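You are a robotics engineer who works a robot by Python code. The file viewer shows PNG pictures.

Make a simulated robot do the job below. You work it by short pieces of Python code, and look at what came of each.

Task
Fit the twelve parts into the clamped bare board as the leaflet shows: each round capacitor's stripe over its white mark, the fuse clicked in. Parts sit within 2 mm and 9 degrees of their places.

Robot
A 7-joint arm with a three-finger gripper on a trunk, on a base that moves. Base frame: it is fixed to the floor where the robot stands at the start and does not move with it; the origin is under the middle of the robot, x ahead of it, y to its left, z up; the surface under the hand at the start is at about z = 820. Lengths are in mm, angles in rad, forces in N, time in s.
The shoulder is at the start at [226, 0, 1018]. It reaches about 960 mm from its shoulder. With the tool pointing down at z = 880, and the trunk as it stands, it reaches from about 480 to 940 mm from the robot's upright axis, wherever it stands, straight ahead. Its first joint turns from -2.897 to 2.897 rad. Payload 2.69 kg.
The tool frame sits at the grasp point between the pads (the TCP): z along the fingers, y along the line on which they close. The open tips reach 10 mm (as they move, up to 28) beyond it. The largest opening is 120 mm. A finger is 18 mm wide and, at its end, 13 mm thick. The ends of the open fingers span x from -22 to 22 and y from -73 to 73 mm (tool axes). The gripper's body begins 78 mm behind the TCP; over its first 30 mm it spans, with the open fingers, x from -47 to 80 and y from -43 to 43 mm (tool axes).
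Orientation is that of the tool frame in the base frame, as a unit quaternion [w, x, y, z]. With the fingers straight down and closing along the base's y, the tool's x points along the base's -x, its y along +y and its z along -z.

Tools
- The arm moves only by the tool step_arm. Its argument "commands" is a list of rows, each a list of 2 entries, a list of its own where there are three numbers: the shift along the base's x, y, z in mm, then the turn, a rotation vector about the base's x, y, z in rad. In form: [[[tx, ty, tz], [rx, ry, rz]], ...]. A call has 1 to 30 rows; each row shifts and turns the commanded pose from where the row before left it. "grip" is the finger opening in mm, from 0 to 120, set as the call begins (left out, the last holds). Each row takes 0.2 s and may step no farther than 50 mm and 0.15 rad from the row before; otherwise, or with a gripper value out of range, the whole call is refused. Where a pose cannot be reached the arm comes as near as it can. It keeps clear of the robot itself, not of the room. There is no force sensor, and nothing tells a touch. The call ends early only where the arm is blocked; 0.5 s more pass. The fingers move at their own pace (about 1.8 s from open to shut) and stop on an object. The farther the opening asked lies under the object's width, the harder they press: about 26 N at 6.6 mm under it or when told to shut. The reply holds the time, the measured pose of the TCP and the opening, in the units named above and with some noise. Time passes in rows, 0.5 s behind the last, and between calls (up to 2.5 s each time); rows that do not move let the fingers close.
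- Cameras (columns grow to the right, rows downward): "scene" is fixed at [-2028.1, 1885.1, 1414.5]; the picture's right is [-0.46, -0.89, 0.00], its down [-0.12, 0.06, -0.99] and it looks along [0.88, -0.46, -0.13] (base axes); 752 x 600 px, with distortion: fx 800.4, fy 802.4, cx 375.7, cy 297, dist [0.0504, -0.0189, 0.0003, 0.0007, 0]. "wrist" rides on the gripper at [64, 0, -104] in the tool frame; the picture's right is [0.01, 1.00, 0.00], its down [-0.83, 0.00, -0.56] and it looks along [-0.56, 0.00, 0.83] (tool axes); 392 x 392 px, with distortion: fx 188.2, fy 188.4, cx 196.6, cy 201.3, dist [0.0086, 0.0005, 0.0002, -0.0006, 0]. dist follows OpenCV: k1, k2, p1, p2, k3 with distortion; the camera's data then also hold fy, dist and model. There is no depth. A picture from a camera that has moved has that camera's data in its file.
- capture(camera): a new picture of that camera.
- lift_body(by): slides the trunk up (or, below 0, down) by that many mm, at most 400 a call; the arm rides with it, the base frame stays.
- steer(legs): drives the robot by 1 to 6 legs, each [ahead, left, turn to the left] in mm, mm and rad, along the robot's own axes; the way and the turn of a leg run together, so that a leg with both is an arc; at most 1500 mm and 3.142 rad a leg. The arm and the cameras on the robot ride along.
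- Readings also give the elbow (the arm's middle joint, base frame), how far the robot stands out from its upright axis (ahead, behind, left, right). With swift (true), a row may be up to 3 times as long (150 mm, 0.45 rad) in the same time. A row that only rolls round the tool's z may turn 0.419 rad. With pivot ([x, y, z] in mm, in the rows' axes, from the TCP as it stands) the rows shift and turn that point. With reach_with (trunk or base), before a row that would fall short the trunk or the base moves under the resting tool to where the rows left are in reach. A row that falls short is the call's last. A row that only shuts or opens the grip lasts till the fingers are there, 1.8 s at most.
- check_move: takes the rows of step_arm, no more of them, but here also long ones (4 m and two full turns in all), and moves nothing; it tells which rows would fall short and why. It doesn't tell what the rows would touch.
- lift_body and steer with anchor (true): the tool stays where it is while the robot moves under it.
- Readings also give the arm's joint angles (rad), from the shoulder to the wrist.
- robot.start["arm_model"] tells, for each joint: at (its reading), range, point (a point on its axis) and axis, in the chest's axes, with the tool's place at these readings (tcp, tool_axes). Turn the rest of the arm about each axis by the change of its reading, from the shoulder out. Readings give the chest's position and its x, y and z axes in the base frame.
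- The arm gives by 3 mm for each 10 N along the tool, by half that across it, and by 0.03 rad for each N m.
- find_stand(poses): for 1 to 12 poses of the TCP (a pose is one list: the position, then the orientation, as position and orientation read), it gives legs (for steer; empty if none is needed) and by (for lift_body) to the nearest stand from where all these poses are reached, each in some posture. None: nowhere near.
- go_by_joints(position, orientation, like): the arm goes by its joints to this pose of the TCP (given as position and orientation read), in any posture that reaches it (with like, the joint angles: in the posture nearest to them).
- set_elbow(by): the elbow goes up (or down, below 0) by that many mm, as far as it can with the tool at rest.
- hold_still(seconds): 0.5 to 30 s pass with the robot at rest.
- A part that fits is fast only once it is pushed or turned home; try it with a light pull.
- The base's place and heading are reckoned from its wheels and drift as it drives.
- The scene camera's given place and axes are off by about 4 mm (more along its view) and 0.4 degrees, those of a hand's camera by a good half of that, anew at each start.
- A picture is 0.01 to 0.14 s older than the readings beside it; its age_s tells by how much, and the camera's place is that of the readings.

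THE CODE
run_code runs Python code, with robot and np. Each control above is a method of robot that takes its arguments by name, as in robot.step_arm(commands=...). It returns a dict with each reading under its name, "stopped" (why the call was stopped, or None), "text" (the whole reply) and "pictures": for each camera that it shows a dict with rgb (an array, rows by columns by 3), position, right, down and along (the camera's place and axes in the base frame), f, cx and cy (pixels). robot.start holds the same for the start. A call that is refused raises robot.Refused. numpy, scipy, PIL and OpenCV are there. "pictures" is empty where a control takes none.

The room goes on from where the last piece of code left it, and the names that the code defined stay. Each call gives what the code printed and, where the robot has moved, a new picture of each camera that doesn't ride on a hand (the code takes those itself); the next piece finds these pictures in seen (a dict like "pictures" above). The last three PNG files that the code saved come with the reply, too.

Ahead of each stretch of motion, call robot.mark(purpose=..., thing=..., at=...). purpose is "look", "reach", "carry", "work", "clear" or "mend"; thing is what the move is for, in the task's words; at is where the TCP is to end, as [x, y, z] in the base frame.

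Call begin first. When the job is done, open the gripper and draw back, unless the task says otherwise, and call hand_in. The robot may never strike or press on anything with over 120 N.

Request:
begin()

```text
The code runs in /workdir/runs/start0.
t: 0.0
position: [524.1, 310.5, 1048.9]
orientation: [-0.001, 0.0, 1.0, 0.0]
finger_gap: 120.0
joint angles: [-1.752, 1.862, 1.087, 1.785, -1.986, -1.955, -0.188]
elbow: [194.7, 338.6, 1138.3]
trunk travel left (down, up): [-595.0, 19.0]
robot x, y, heading: [1.3, -1.2, -0.001]
stands out: [571.0, 306.0, 407.0, 306.0]
chest position: [127.0, -0.5, 1017.6]
chest axes: [[1.0, 0.0, 0.0], [0.0, 1.0, 0.0], [0.0, 0.0, 1.0]]
at 0 s; pictures: scene
```

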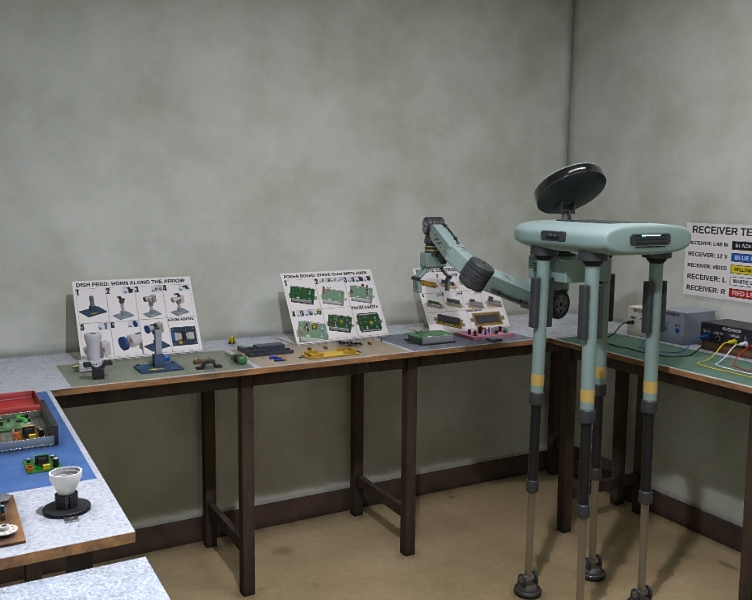

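```python
from PIL import Image
import cv2, json
print(robot.start.keys())
print(robot.start['text'])
print(robot.start['arm_model'])
p=robot.start['pictures']
print({k:{kk:(vv if kk!='rgb' else vv.shape) for kk,vv in v.items()} for k,v in p.items()})
w=robot.capture(camera='wrist')
print(w['text'])
pw=w['pictures']['wrist']
print({kk:(vv if kk!='rgb' else vv.shape) for kk,vv in pw.items()})
Image.fromarray(pw['rgb']).resize((1176,1176),Image.LANCZOS).save('w0.png')
s=p['scene']['rgb']
Image.fromarray(s[250:400,220:540]).resize((1600,750),Image.LANCZOS).save('s0.png')
```

```text
dict_keys(['stopped', 'text', 't', 'position', 'orientation', 'finger_gap', 'joint angles', 'elbow', 'trunk travel left (down, up)', 'robot x, y, heading', 'stands out', 'chest position', 'chest axes', 'pictures', 'arm_model'])
t: 0.0
position: [524.1, 310.5, 1048.9]
orientation: [-0.001, 0.0, 1.0, 0.0]
finger_gap: 120.0
joint angles: [-1.752, 1.862, 1.087, 1.785, -1.986, -1.955, -0.188]
elbow: [194.7, 338.6, 1138.3]
trunk travel left (down, up): [-595.0, 19.0]
robot x, y, heading: [1.3, -1.2, -0.001]
stands out: [571.0, 306.0, 407.0, 306.0]
chest position: [127.0, -0.5, 1017.6]
chest axes: [[1.0, 0.0, 0.0], [0.0, 1.0, 0.0], [0.0, 0.0, 1.0]]
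{'at': [-1.75214, 1.86139, 1.08664, 1.7853, -1.98688, -1.95442, -0.1878], 'range': [[-2.86234, 2.86234], [-1.15192, 2.16421], [-2.56563, 2.56563], [0.03491, 2.56563], [-2.86234, 2.86234], [-2.00713, 2.00713], [-3.00197, 3.00197]], 'point': [[100.0, 0.0, 100.0], [100.0, 0.0, 0.0], [81.3, 101.8, 30.9], [69.3, 340.2, 118.9], [175.0, 353.0, 175.3], [398.0, 310.8, 267.0], [398.1, 310.8, 197.0]], 'axis': [[0.0, 0.0, -1.0], [0.9836, 0.1804, 0.0], [-0.1728, 0.9423, 0.2866], [0.4121, 0.3334, -0.8479], [0.9109, -0.1727, 0.3747], [-0.1862, -0.9825, -0.0002], [0.0006, 0.0001, -1.0]], 'slides': [False, False, False, False, False, False, False], 'tcp': [398.2, 310.8, 31.6], 'tool_axes': [[-1.0, -0.0004, -0.0006], [-0.0004, 1.0, 0.0001], [0.0006, 0.0001, -1.0]]}
{'scene': {'position': array([-2028.1,  1885.1,  1414.5]), 'right': array([-0.4595, -0.8882,  0.    ]), 'down': array([-0.1193,  0.0617, -0.9909]), 'along': array([ 0.8802, -0.4553, -0.1343]), 'f': 800.4, 'cx': 375.7, 'cy': 297.0, 'fy': 802.4, 'dist': array([ 0.0504, -0.0189,  0.0003,  0.0007,  0.    ]), 'model': 'radial', 'age_s': 0.082, 'rgb': (600, 752, 3)}, 'wrist': {'position': array([ 460.5,  311.7, 1154.5]), 'right': array([-3.6e-03,  1.0e+00,  7.0e-04]), 'down': array([0.8309, 0.0026, 0.5564]), 'along': array([ 0.5564,  0.0025, -0.8309]), 'f': 188.2, 'cx': 196.6, 'cy': 201.3, 'fy': 188.4, 'dist': array([ 0.0086,  0.0005,  0.0002, -0.0006,  0.    ]), 'model': 'radial', 'age_s': 0.081, 'rgb': (392, 392, 3)}}
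taken
{'position': array([ 460.5,  311.7, 1154.5]), 'right': array([-3.6e-03,  1.0e+00,  7.0e-04]), 'down': array([0.8309, 0.0026, 0.5564]), 'along': array([ 0.5564,  0.0025, -0.8309]), 'f': 188.2, 'cx': 196.6, 'cy': 201.3, 'fy': 188.4, 'dist': array([ 0.0086,  0.0005,  0.0002, -0.0006,  0.    ]), 'model': 'radial', 'age_s': 0.081, 'rgb': (392, 392, 3)}
at 0 s; pictures: w0.png, s0.png
```

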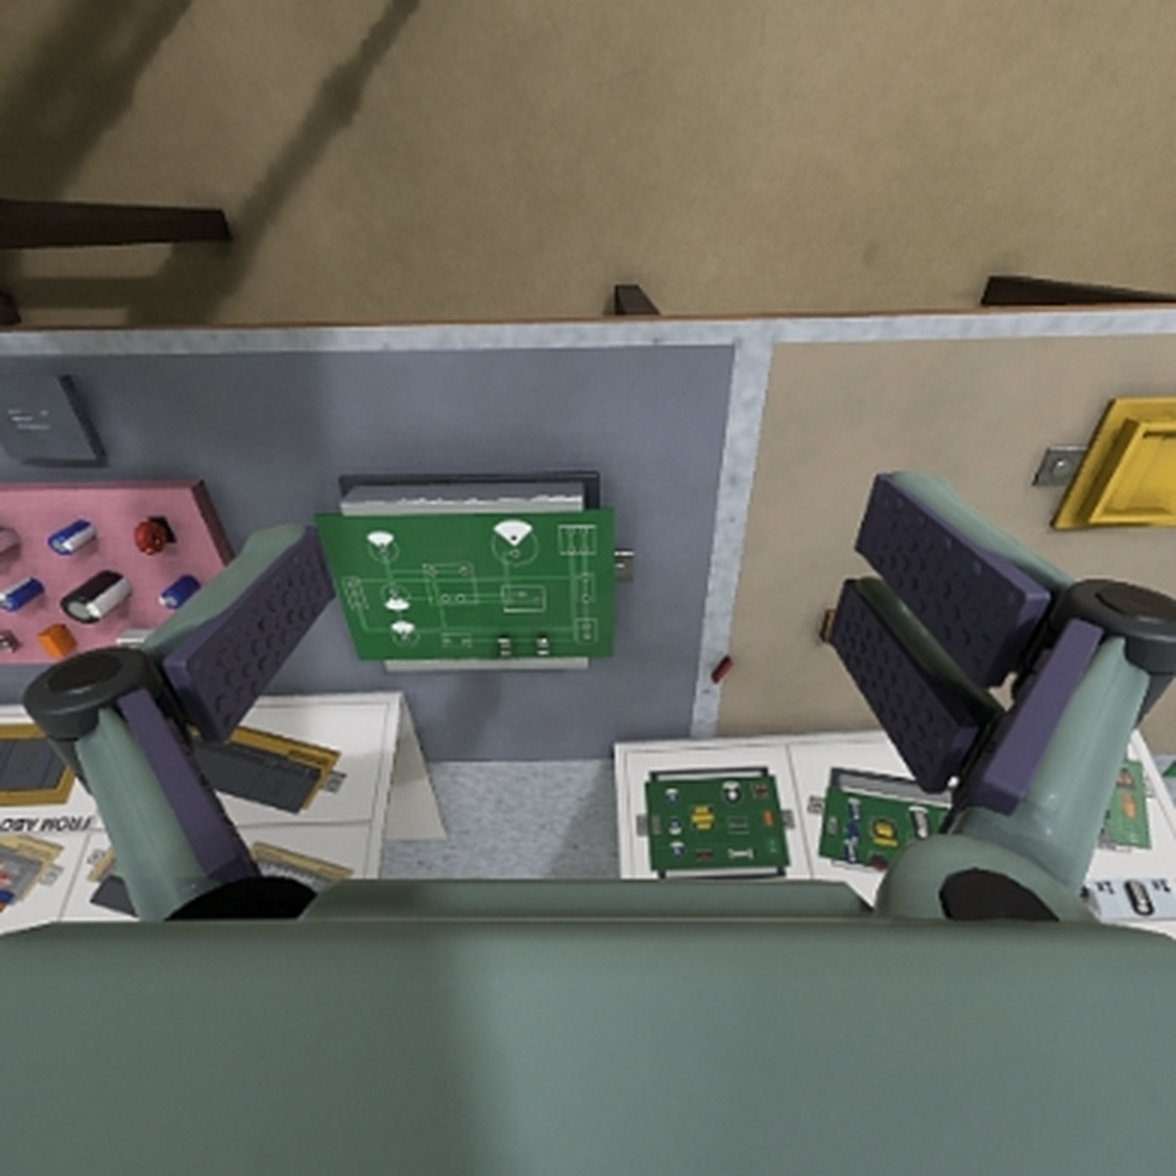

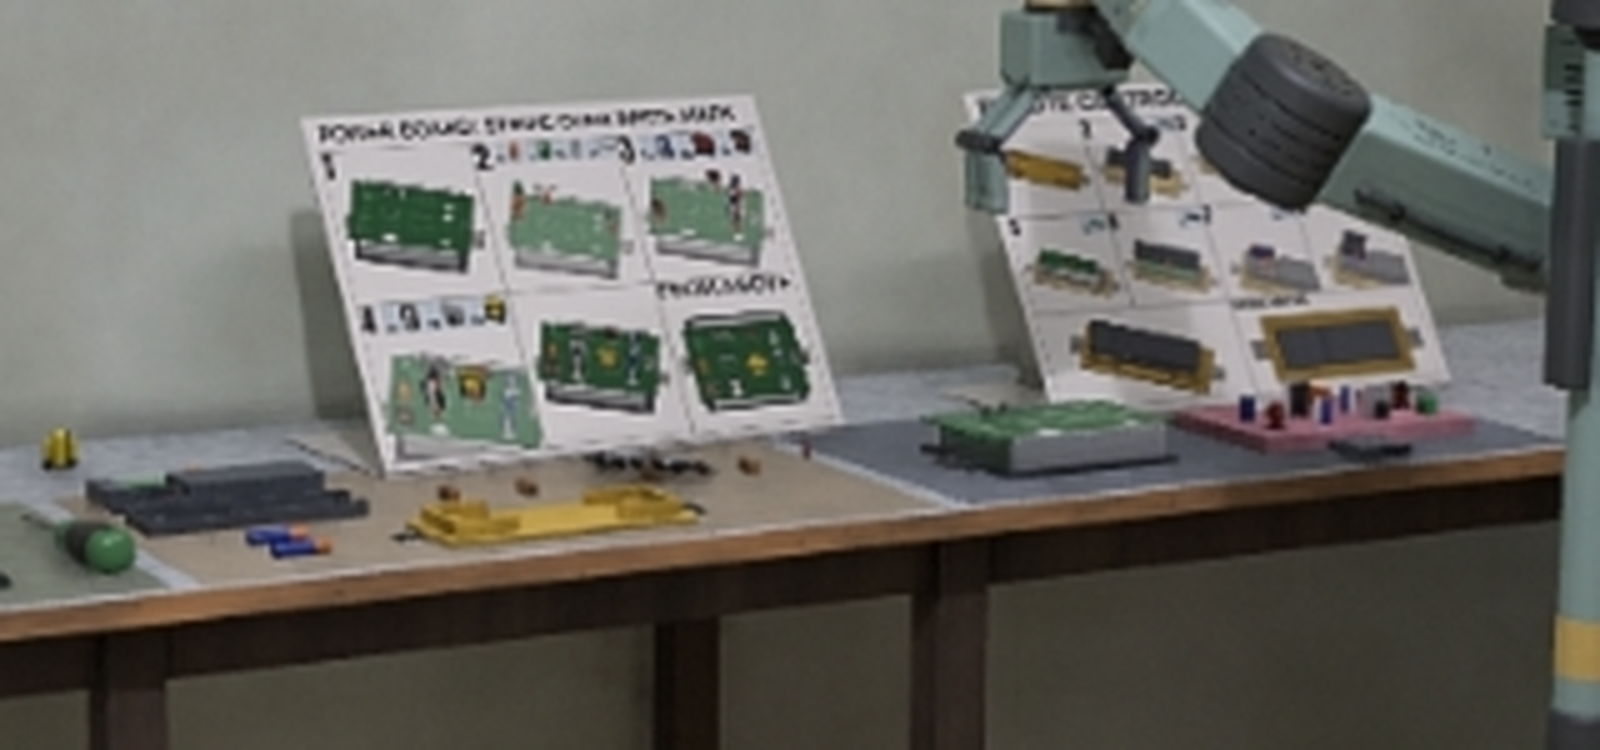

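```python
import pickle
from scipy.spatial.transform import Rotation as Rot
def Kmat(p): return np.array([[p['f'],0,p['cx']],[0,p['fy'],p['cy']],[0,0,1.]])
def Rcam(p):
    M=np.array([p['right'],p['down'],p['along']],float)
    u,s,vt=np.linalg.svd(M); return u@vt   # rows: cam axes in base
def proj(p,X):
    X=np.asarray(X,float).reshape(-1,3)
    c=(X-p['position'])@Rcam(p).T
    x=c[:,0]/c[:,2]; y=c[:,1]/c[:,2]
    k1,k2,p1,p2,k3=p['dist']; r2=x*x+y*y
    d=1+k1*r2+k2*r2*r2+k3*r2**3
    xd=x*d+2*p1*x*y+p2*(r2+2*x*x); yd=y*d+p1*(r2+2*y*y)+2*p2*x*y
    return np.stack([p['f']*xd+p['cx'],p['fy']*yd+p['cy']],1)
def ray(p,uv):
    uv=np.asarray(uv,float).reshape(-1,1,2)
    n=cv2.undistortPoints(uv,Kmat(p),np.array(p['dist'],float)).reshape(-1,2)
    d=np.c_[n,np.ones(len(n))]@Rcam(p)
    return d/np.linalg.norm(d,axis=1,keepdims=True)
def onz(p,uv,z):
    d=ray(p,uv); t=(z-p['position'][2])/d[:,2]
    return p['position']+d*t[:,None]
def tri(obs):
    A=np.zeros((3,3));b=np.zeros(3)
    for p,uv in obs:
        d=ray(p,uv)[0]; M=np.eye(3)-np.outer(d,d); A+=M; b+=M@p['position']
    X=np.linalg.solve(A,b)
    return X,[np.round(proj(p,X)[0]-np.array(uv),2) for p,uv in obs]
def cap(cam='wrist',n=6):
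    ps=[robot.capture(camera=cam)['pictures'][cam] for i in range(n)]
    q=dict(ps[-1]); q['rgb']=np.mean([x['rgb'].astype(np.float32) for x in ps],0)
    for k in ['position','right','down','along']: q[k]=np.mean([x[k] for x in ps],0)
    return q
def u8(a): return np.clip(a,0,255).astype(np.uint8)
from PIL import ImageDraw
def crop(p,x0,y0,x1,y1,s,name=None,grid=10,gain=1.0):
    # pixel centre convention: pixel i centre = i
    us=x0+np.arange(int((x1-x0)*s))/s; vs=y0+np.arange(int((y1-y0)*s))/s
    U,V=np.meshgrid(us,vs)
    im=cv2.remap(p['rgb'].astype(np.float32),U.astype(np.float32),V.astype(np.float32),cv2.INTER_LANCZOS4)
    im=Image.fromarray(u8(im*gain)); d=ImageDraw.Draw(im)
    if grid:
        for u in range(int(np.ceil(x0/grid))*grid,int(x1),grid):
            d.line([((u-x0)*s,0),((u-x0)*s,8)],fill='yellow'); d.text(((u-x0)*s+2,8),str(u),fill='yellow')
        for v in range(int(np.ceil(y0/grid))*grid,int(y1),grid):
            d.line([(0,(v-y0)*s),(8,(v-y0)*s)],fill='yellow'); d.text((10,(v-y0)*s-5),str(v),fill='yellow')
    if name: im.save(name)
    return im
def ortho(p,xr,yr,z,s,name=None,grid=10,gain=1.0,lines=False):
    # up = +x, right = -y
    xs=xr[1]-np.arange(int((xr[1]-xr[0])*s))/s; ys=yr[1]-np.arange(int((yr[1]-yr[0])*s))/s
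    Y,X=np.meshgrid(ys,xs)
    uv=proj(p,np.stack([X.ravel(),Y.ravel(),np.full(X.size,z)],1)).astype(np.float32)
    im=cv2.remap(p['rgb'].astype(np.float32),uv[:,0].reshape(X.shape),uv[:,1].reshape(X.shape),cv2.INTER_LANCZOS4)
    im=Image.fromarray(u8(im*gain)); d=ImageDraw.Draw(im,'RGBA')
    if grid:
        for y in range(int(np.ceil(yr[0]/grid))*grid,int(yr[1])+1,grid):
            c=(yr[1]-y)*s; d.line([(c,0),(c,8)],fill='yellow'); d.text((c+2,8),str(y),fill='yellow')
            if lines: d.line([(c,0),(c,im.size[1])],fill=(255,255,0,60))
        for x in range(int(np.ceil(xr[0]/grid))*grid,int(xr[1])+1,grid):
            r=(xr[1]-x)*s; d.line([(0,r),(8,r)],fill='yellow'); d.text((10,r-5),str(x),fill='yellow')
            if lines: d.line([(0,r),(im.size[0],r)],fill=(255,255,0,60))
    if name: im.save(name)
    return im
P={}
P['w0']=cap('wrist',10); P['s0']=cap('scene',20)
ortho(P['w0'],(400,900),(-100,800),820,1.6,'a.png',grid=50)
crop(P['s0'],275,262,395,350,12,'b.png')
crop(P['s0'],395,305,535,355,11,'c.png')
```

```text
at 0 s; pictures: a.png, b.png, c.png
```

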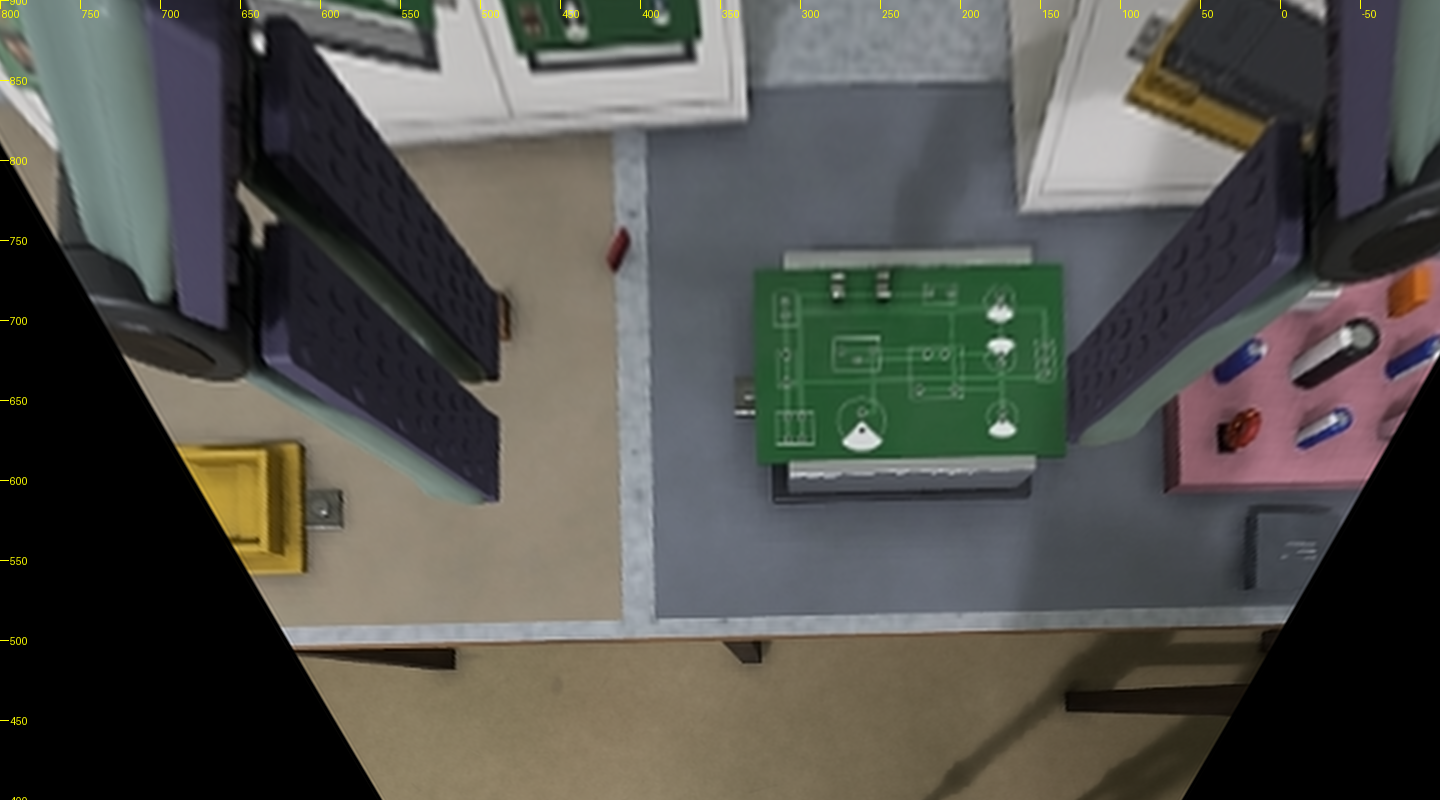

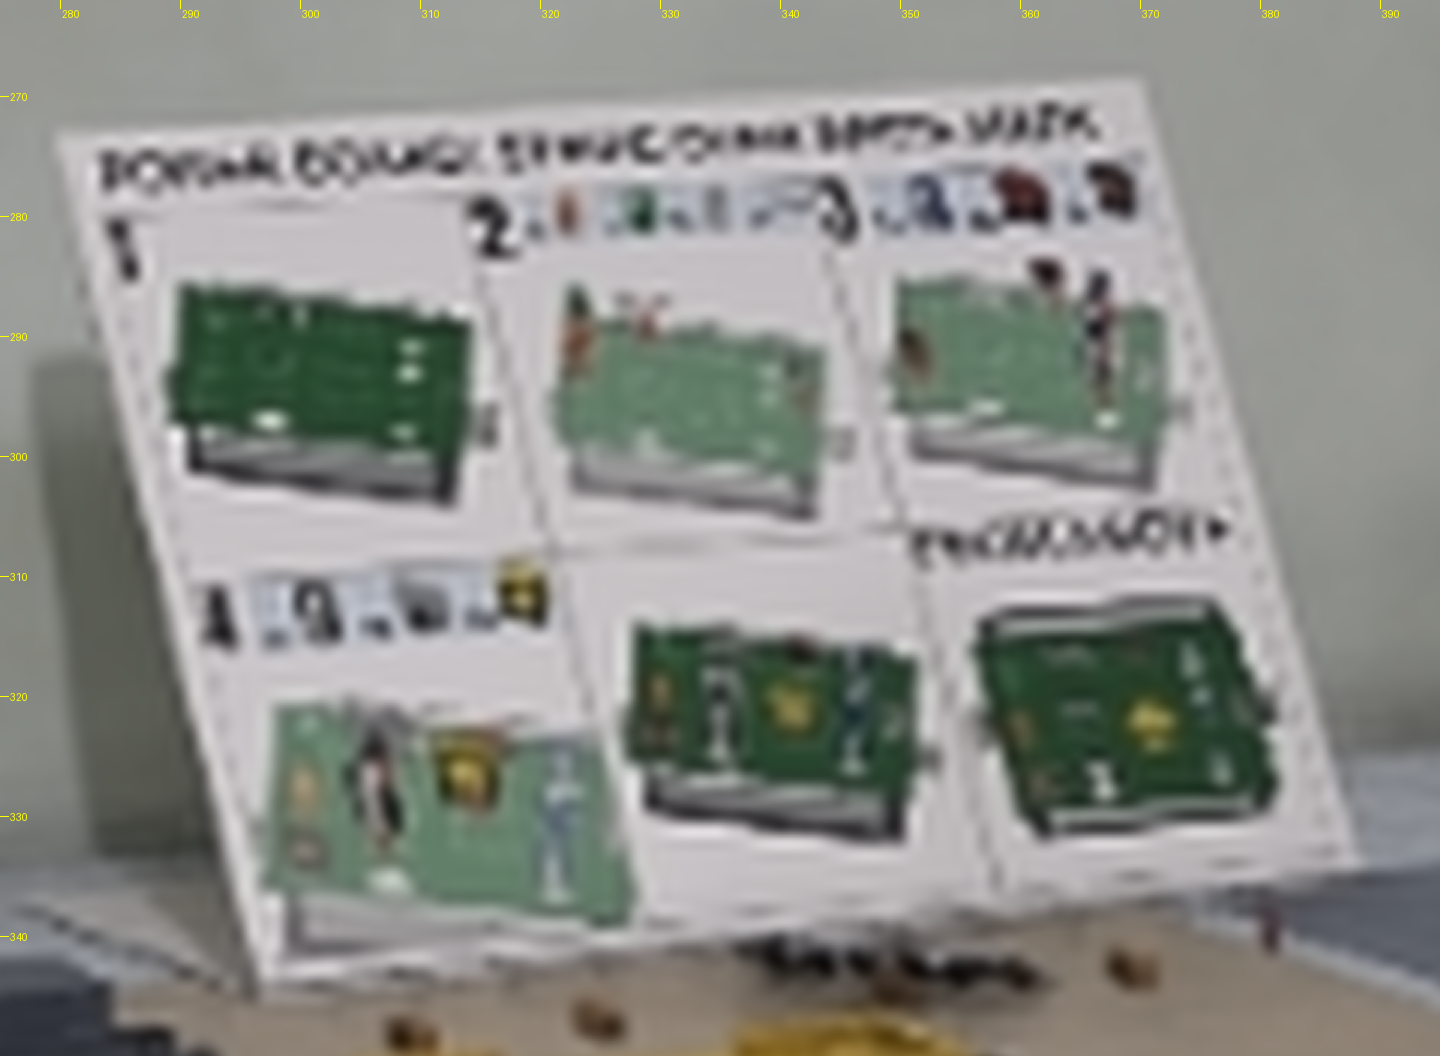

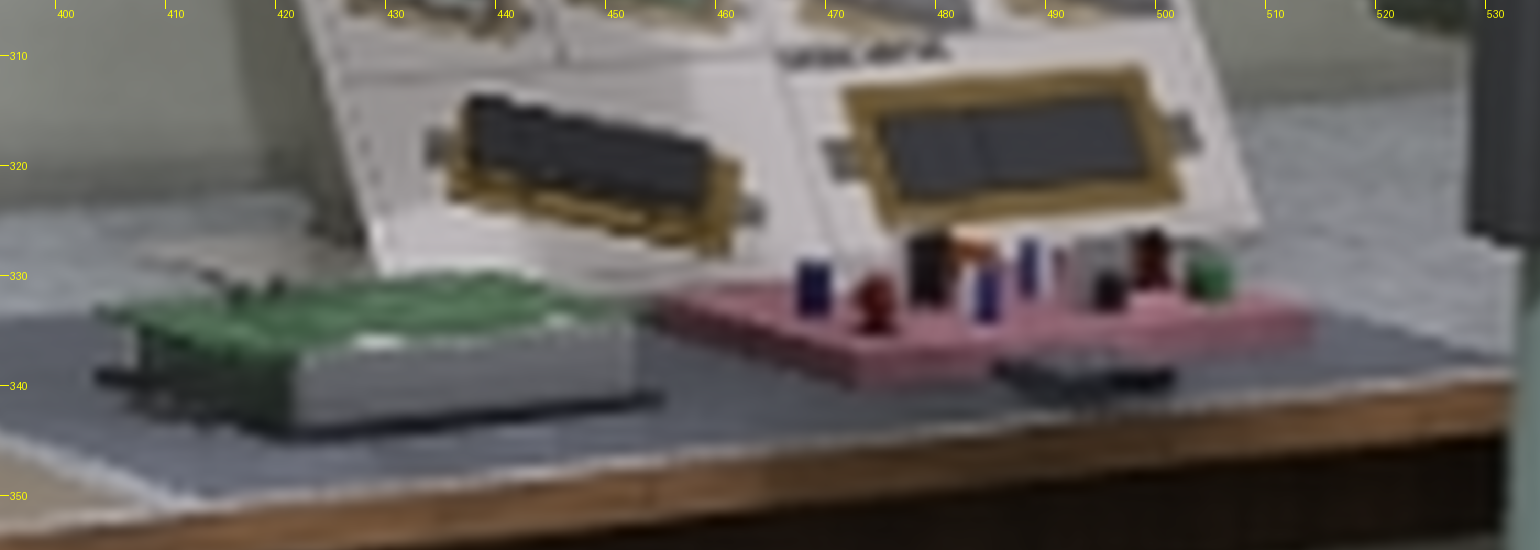

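```python
S=P['s0']
print(onz(S,[(388.5,334),(296.5,345)],820))
print(onz(P['w0'],[(615/3-.33,745/3-.33)],820))
X,r=tri([(S,(388.5,334)),(P['w0'],(615/3-.33,745/3-.33))]);print(X,r)
BR=onz(P['w0'],[(615/3-.33,745/3-.33)],820)[0]
BL=onz(S,[(296.5,345)],820)[0]
e=(BL-BR)/np.linalg.norm(BL-BR)
for B,uv in [(BR,(370,268.5)),(BL,(279.5,273))]:
    d=ray(S,uv)[0]; t=((B-S['position'])@e)/(d@e); print(S['position']+t*d)
crop(P['w0'],95,150,225,235,11,'a.png')
crop(P['w0'],0,110,90,230,10,'b.png')
crop(P['w0'],195,235,392,310,8,'c.png')
```

```text
[[836.55998198 343.74668629 820.        ]
 [793.05191226 767.74233232 820.        ]]
[[828.32936454 333.94024057 820.        ]]
[838.4010566  337.90264913 816.10890677] [array([1.03, 0.74]), array([1.36, 1.54])]
[ 996.78936754  347.63966671 1076.76306972]
[ 934.63715571  779.25626175 1084.18480739]
at 0 s; pictures: a.png, b.png, c.png
```

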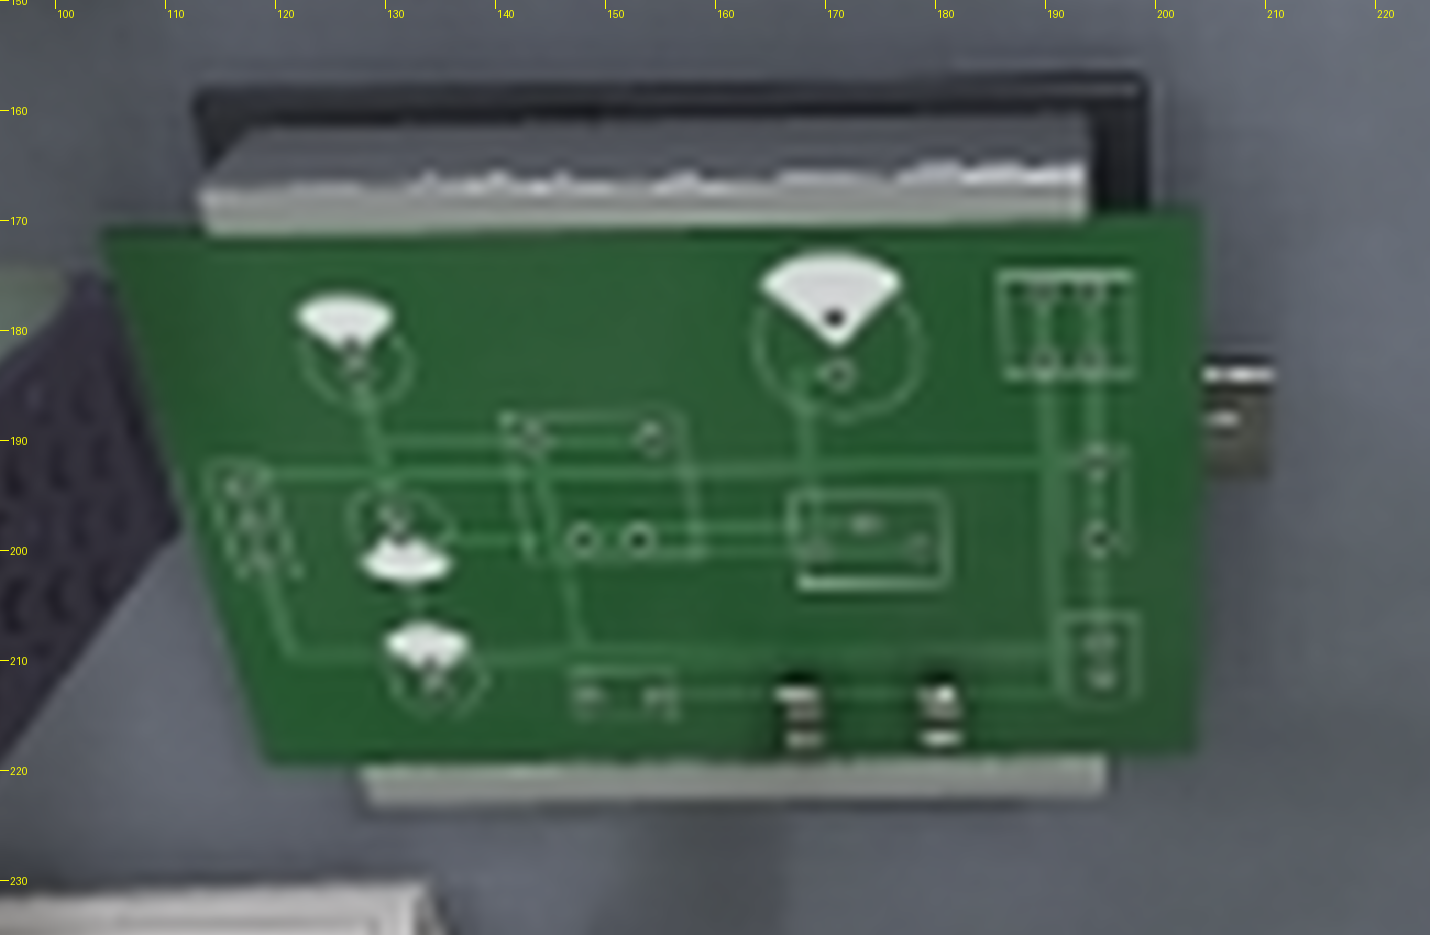

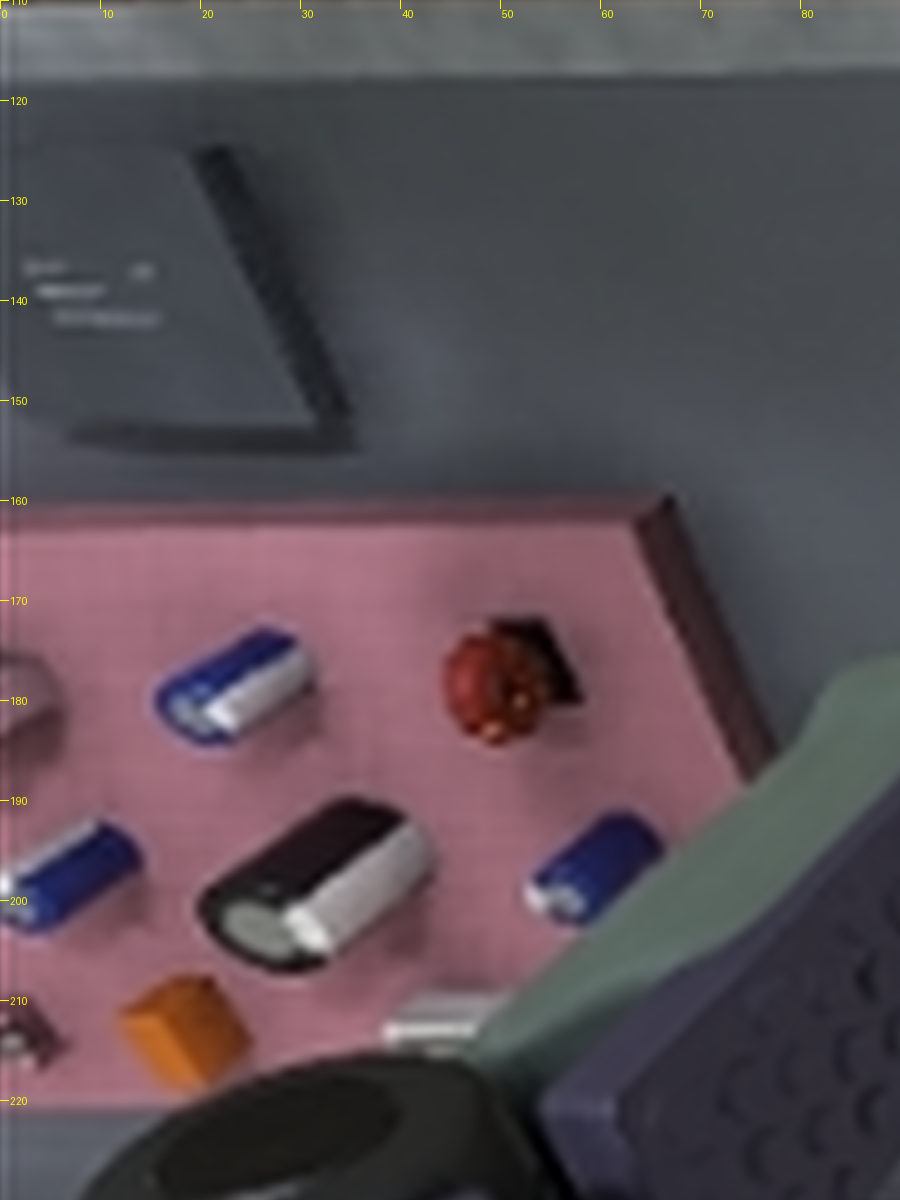

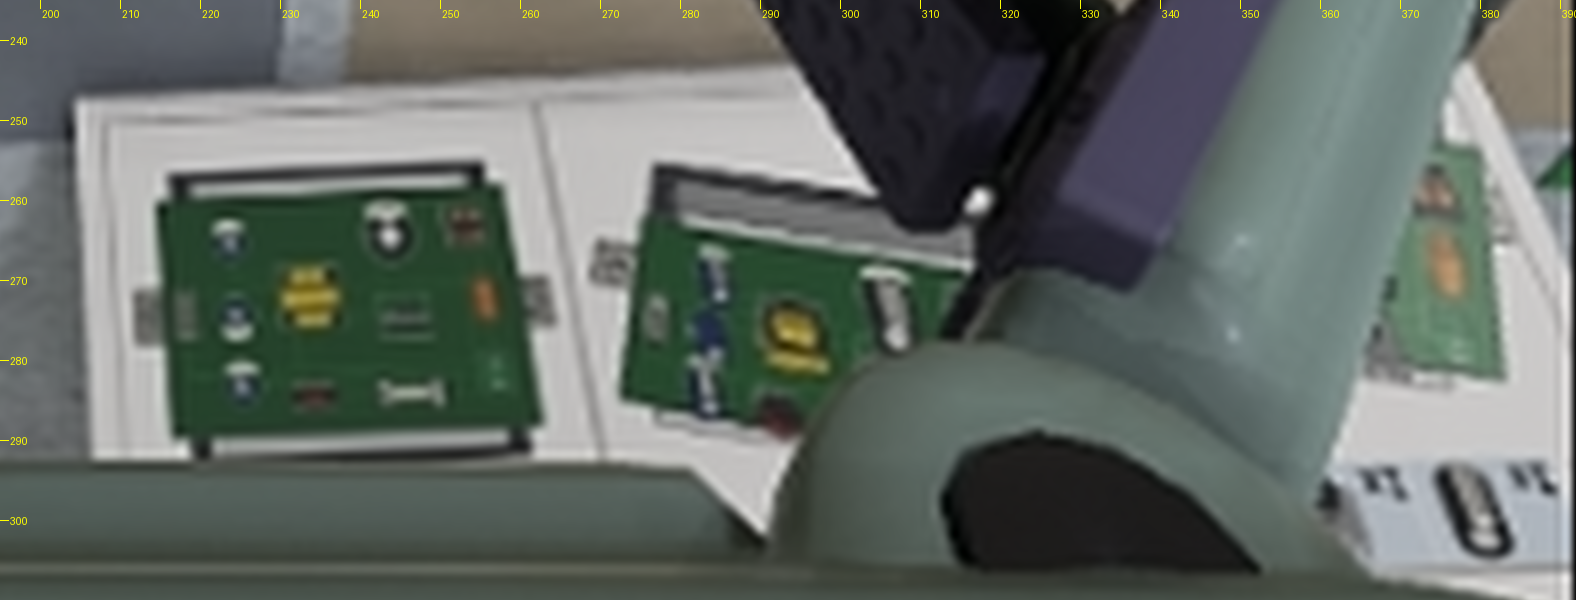

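```python
R0=np.diag([-1.,1,-1])
def Rt(yaw=0,tilt=0,roll=0):
    # yaw about base z (deg); tilt: fingers lean toward the hand's forward side (deg)
    return Rot.from_euler('z',yaw,degrees=True).as_matrix()@Rot.from_euler('y',-tilt,degrees=True).as_matrix()@Rot.from_euler('x',roll,degrees=True).as_matrix()@R0
def q2R(q): return Rot.from_quat([q[1],q[2],q[3],q[0]]).as_matrix()
def R2q(R):
    q=Rot.from_matrix(R).as_quat(); return [q[3],q[0],q[1],q[2]]
CMD={'p':np.array(robot.start['position'],float),'R':R0.copy()}
LAST={'r':robot.start}
LOG=[]
from scipy.interpolate import PchipInterpolator
def plan(wps,vmax=42,wmax=0.13,nmin=1,ease=True,p0=None,Ra=None):
    p0=CMD['p'] if p0 is None else p0; Ra=CMD['R'] if Ra is None else Ra
    ps=[p0]+[np.array(w[0],float) for w in wps]; Rs=[Ra]+[w[1] for w in wps]
    # dense polyline
    dp=[];dR=[]
    for i in range(len(ps)-1):
        rv=Rot.from_matrix(Rs[i+1]@Rs[i].T).as_rotvec()
        for t in np.linspace(0,1,60,endpoint=False):
            dp.append(ps[i]*(1-t)+ps[i+1]*t); dR.append(Rot.from_rotvec(rv*t).as_matrix()@Rs[i])
    dp.append(ps[-1]); dR.append(Rs[-1]); dp=np.array(dp)
    c=[0]
    for i in range(len(dp)-1):
        a=np.linalg.norm(Rot.from_matrix(dR[i+1]@dR[i].T).as_rotvec())
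        c.append(c[-1]+max(np.linalg.norm(dp[i+1]-dp[i])/vmax,a/wmax,1e-9))
    c=np.array(c); L=c[-1]
    n=max(nmin,int(np.ceil(L)))
    if ease and L>1.5:
        n=max(nmin,int(np.ceil(L+1.4))); w=np.ones(n); w[0]=0.5; w[-1]=0.3
        if n>3: w[-2]=0.8
    else: w=np.ones(n)
    s=np.cumsum(w)/w.sum()*L
    from scipy.spatial.transform import Slerp
    sl=Slerp(c,Rot.from_matrix(np.array(dR)))
    rows=[];pp=p0;RR=Ra
    for si in s:
        si=min(si,L)
        p=np.array([np.interp(si,c,dp[:,k]) for k in range(3)]); R=sl(si).as_matrix()
        rows.append([[float(x) for x in p-pp],[float(x) for x in Rot.from_matrix(R@RR.T).as_rotvec()]]); pp=p;RR=R
    return rows
def report(r):
    Rm=q2R(r['orientation'])
    print('t',r['t'],'pos',r['position'],'err',np.round(np.array(r['position'])-CMD['p'],1),'rot err deg',np.round(np.degrees(Rot.from_matrix(Rm@CMD['R'].T).as_rotvec()),2),'gap',r['finger_gap'],'stop',r['stopped'])
    print('  q',r['joint angles'],'elbow',r['elbow'],'base',r['robot x, y, heading'],'chest',r['chest position'])
def send(rows,grip=None,quiet=False,**kw):
    for i in range(0,len(rows),30):
        ch=rows[i:i+30]
        if grip is not None: kw['grip']=grip
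        r=robot.step_arm(commands=ch,**kw)
        for t,w in ch:
            CMD['p']=CMD['p']+np.array(t); CMD['R']=Rot.from_rotvec(w).as_matrix()@CMD['R']
        LAST['r']=r; LOG.append((CMD['p'].copy(),CMD['R'].copy(),{k:v for k,v in r.items() if k!='pictures'}))
        if r['stopped']: print('STOPPED',r['text']); break
    if not quiet: report(r)
    return r
def go(wps,grip=None,**kw): return send(plan(wps,**kw),grip)
def chk(wps,**kw):
    r=robot.check_move(commands=plan(wps,**kw)[:30]); print(r['text'])
def tcp_for_cam(c,R): return np.array(c,float)-R@np.array([64,0,-104.])
RA=Rt(5,38); pA=tcp_for_cam((715,425,1058),RA); print(pA)
chk([(pA,RA)])
RB=Rt(5,45); pB=tcp_for_cam((705,610,1075),RB); print(pB)
chk([(pA,RA),(pB,RB)])
```

```text
[ 829.02592117  434.97597545 1015.44921605]
every row is in reach
[ 823.34189244  620.35357401 1046.71572875]
would fall short: row 12, 13, 14 (row 12: the arm is stretched; short by 21.0 mm and 0.017 rad; no clear posture reaches the last pose from here; it does with the base 141.0 mm ahead and 141.0 to the left; it does with the tool turned by [0.297, -0.349, 0.262] rad about the base axes; with reach_with the robot looks for a place from which the rows are in reach)
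at 0 s; pictures: scene
```

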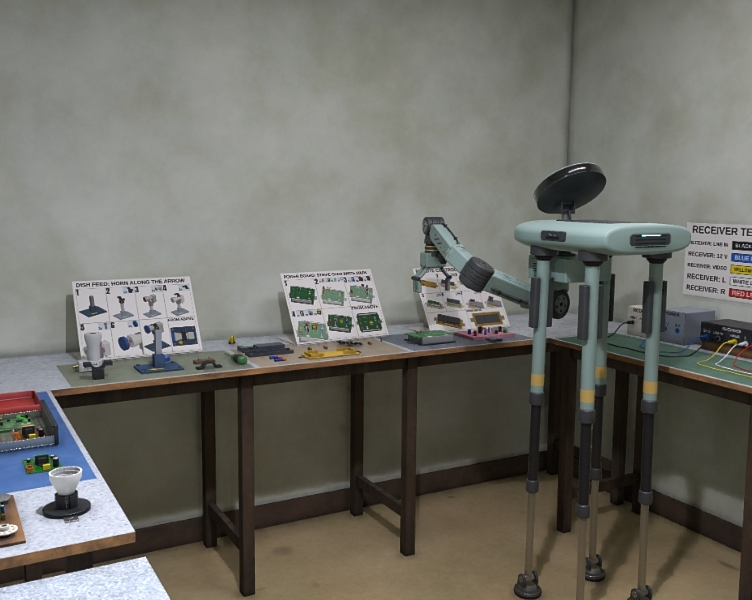

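```python
RA=Rt(12,48); pA=tcp_for_cam((705,465,1068),RA); print(pA)
chk([(pA,RA)])
n=np.array([-0.86,-0.07,0.5]); print('clearance',(pA-np.array([895,555,950]))@n)
robot.mark(purpose='look',thing='leaflet',at=[float(x) for x in pA])
r=go([(pA,RA)])
P['L1']=cap('wrist',10)
Image.fromarray(u8(P['L1']['rgb'][::-1,::-1])).resize((1372,1372),Image.LANCZOS).save('a.png')
```

```text
[ 822.48669794  489.97256856 1045.97168577]
every row is in reach
clearance 114.89920286079108
t 2.4 pos [823.2, 488.7, 1047.1] err [ 0.7 -1.3  1.1] rot err deg [-0.26  0.15 -0.17] gap 120.0 stop None
  q [-1.346, 1.67, 1.169, 1.107, -1.504, -1.14, 0.03] elbow [338.4, 342.4, 1068.4] base [1.3, -1.2, -0.001] chest [126.1, 0.0, 1018.4]
at 2 s; pictures: scene, a.png
```

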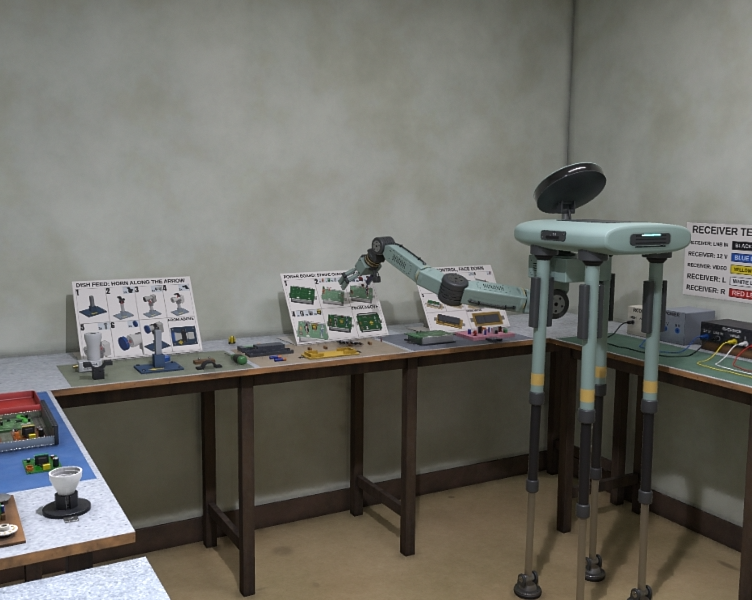

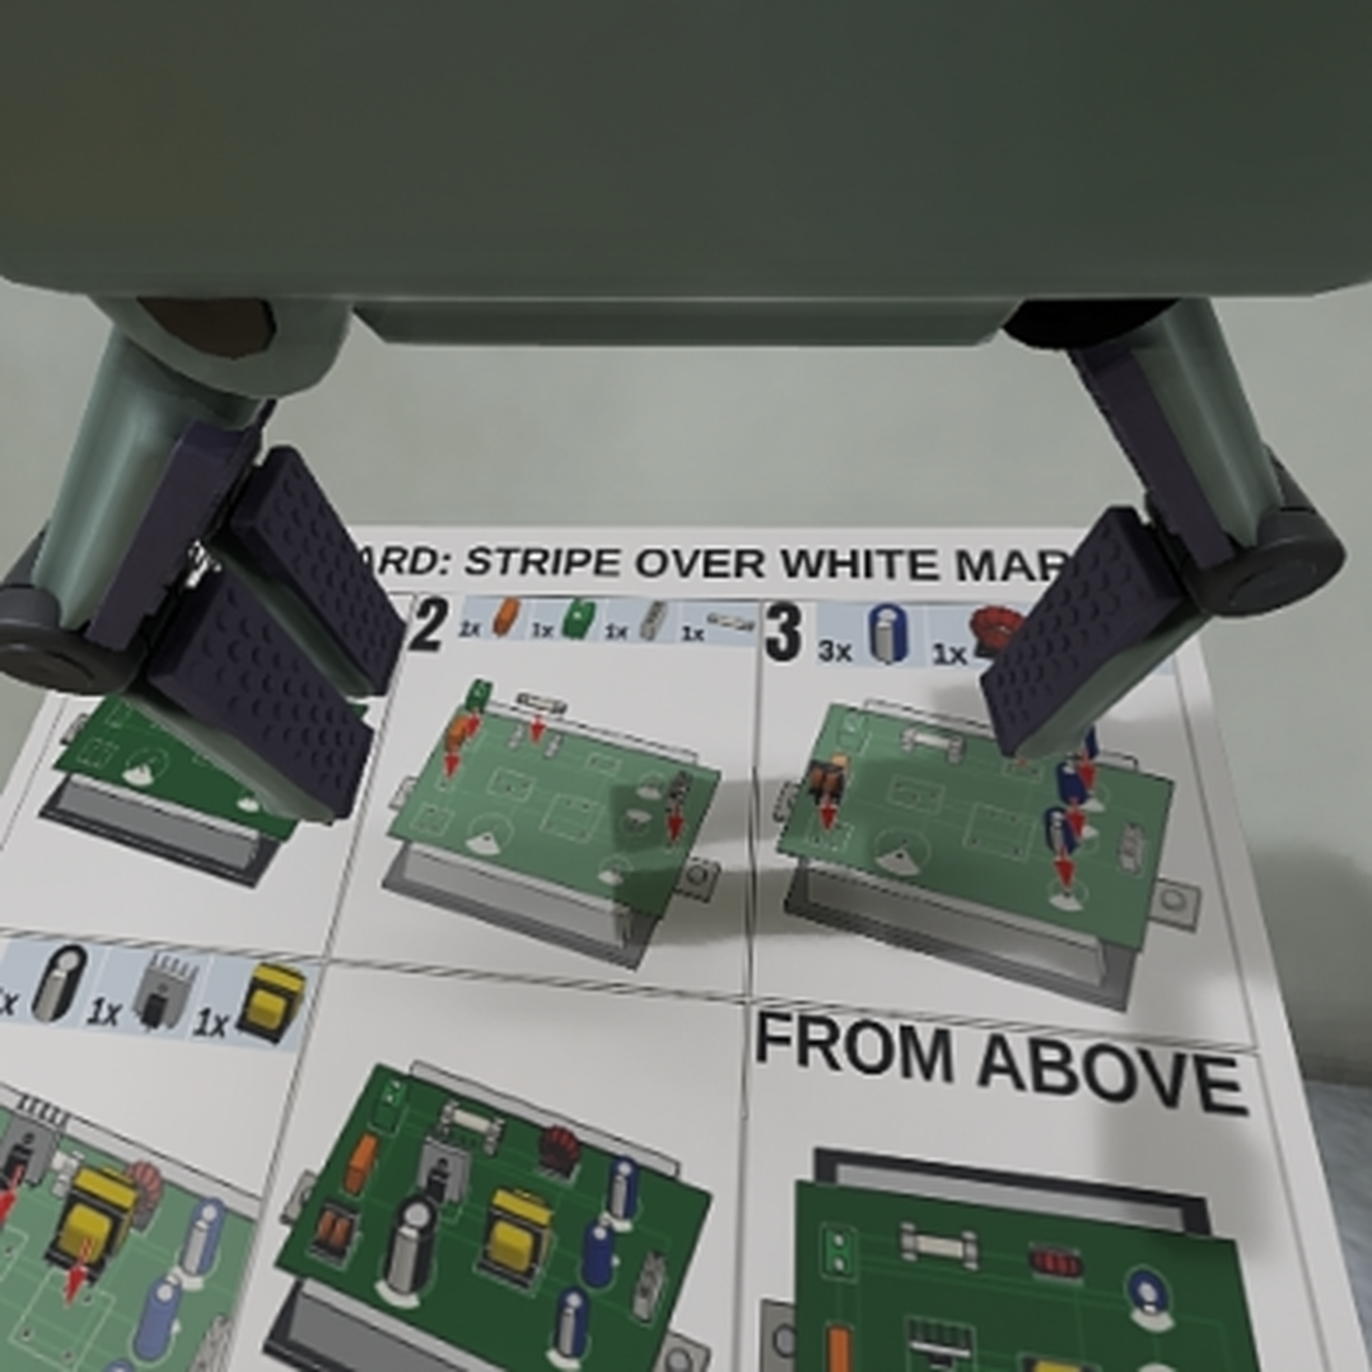

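```python
def cropr(p,x0,y0,x1,y1,s,name):
    im=crop(p,x0,y0,x1,y1,s,grid=0,gain=1.25).rotate(180); im.save(name)
cropr(P['L1'],170,0,330,100,10,'a.png')
cropr(P['L1'],165,105,295,228,10,'b.png')
cropr(P['L1'],30,0,180,75,10,'c.png')
```

```text
at 2 s; pictures: a.png, b.png, c.png
```

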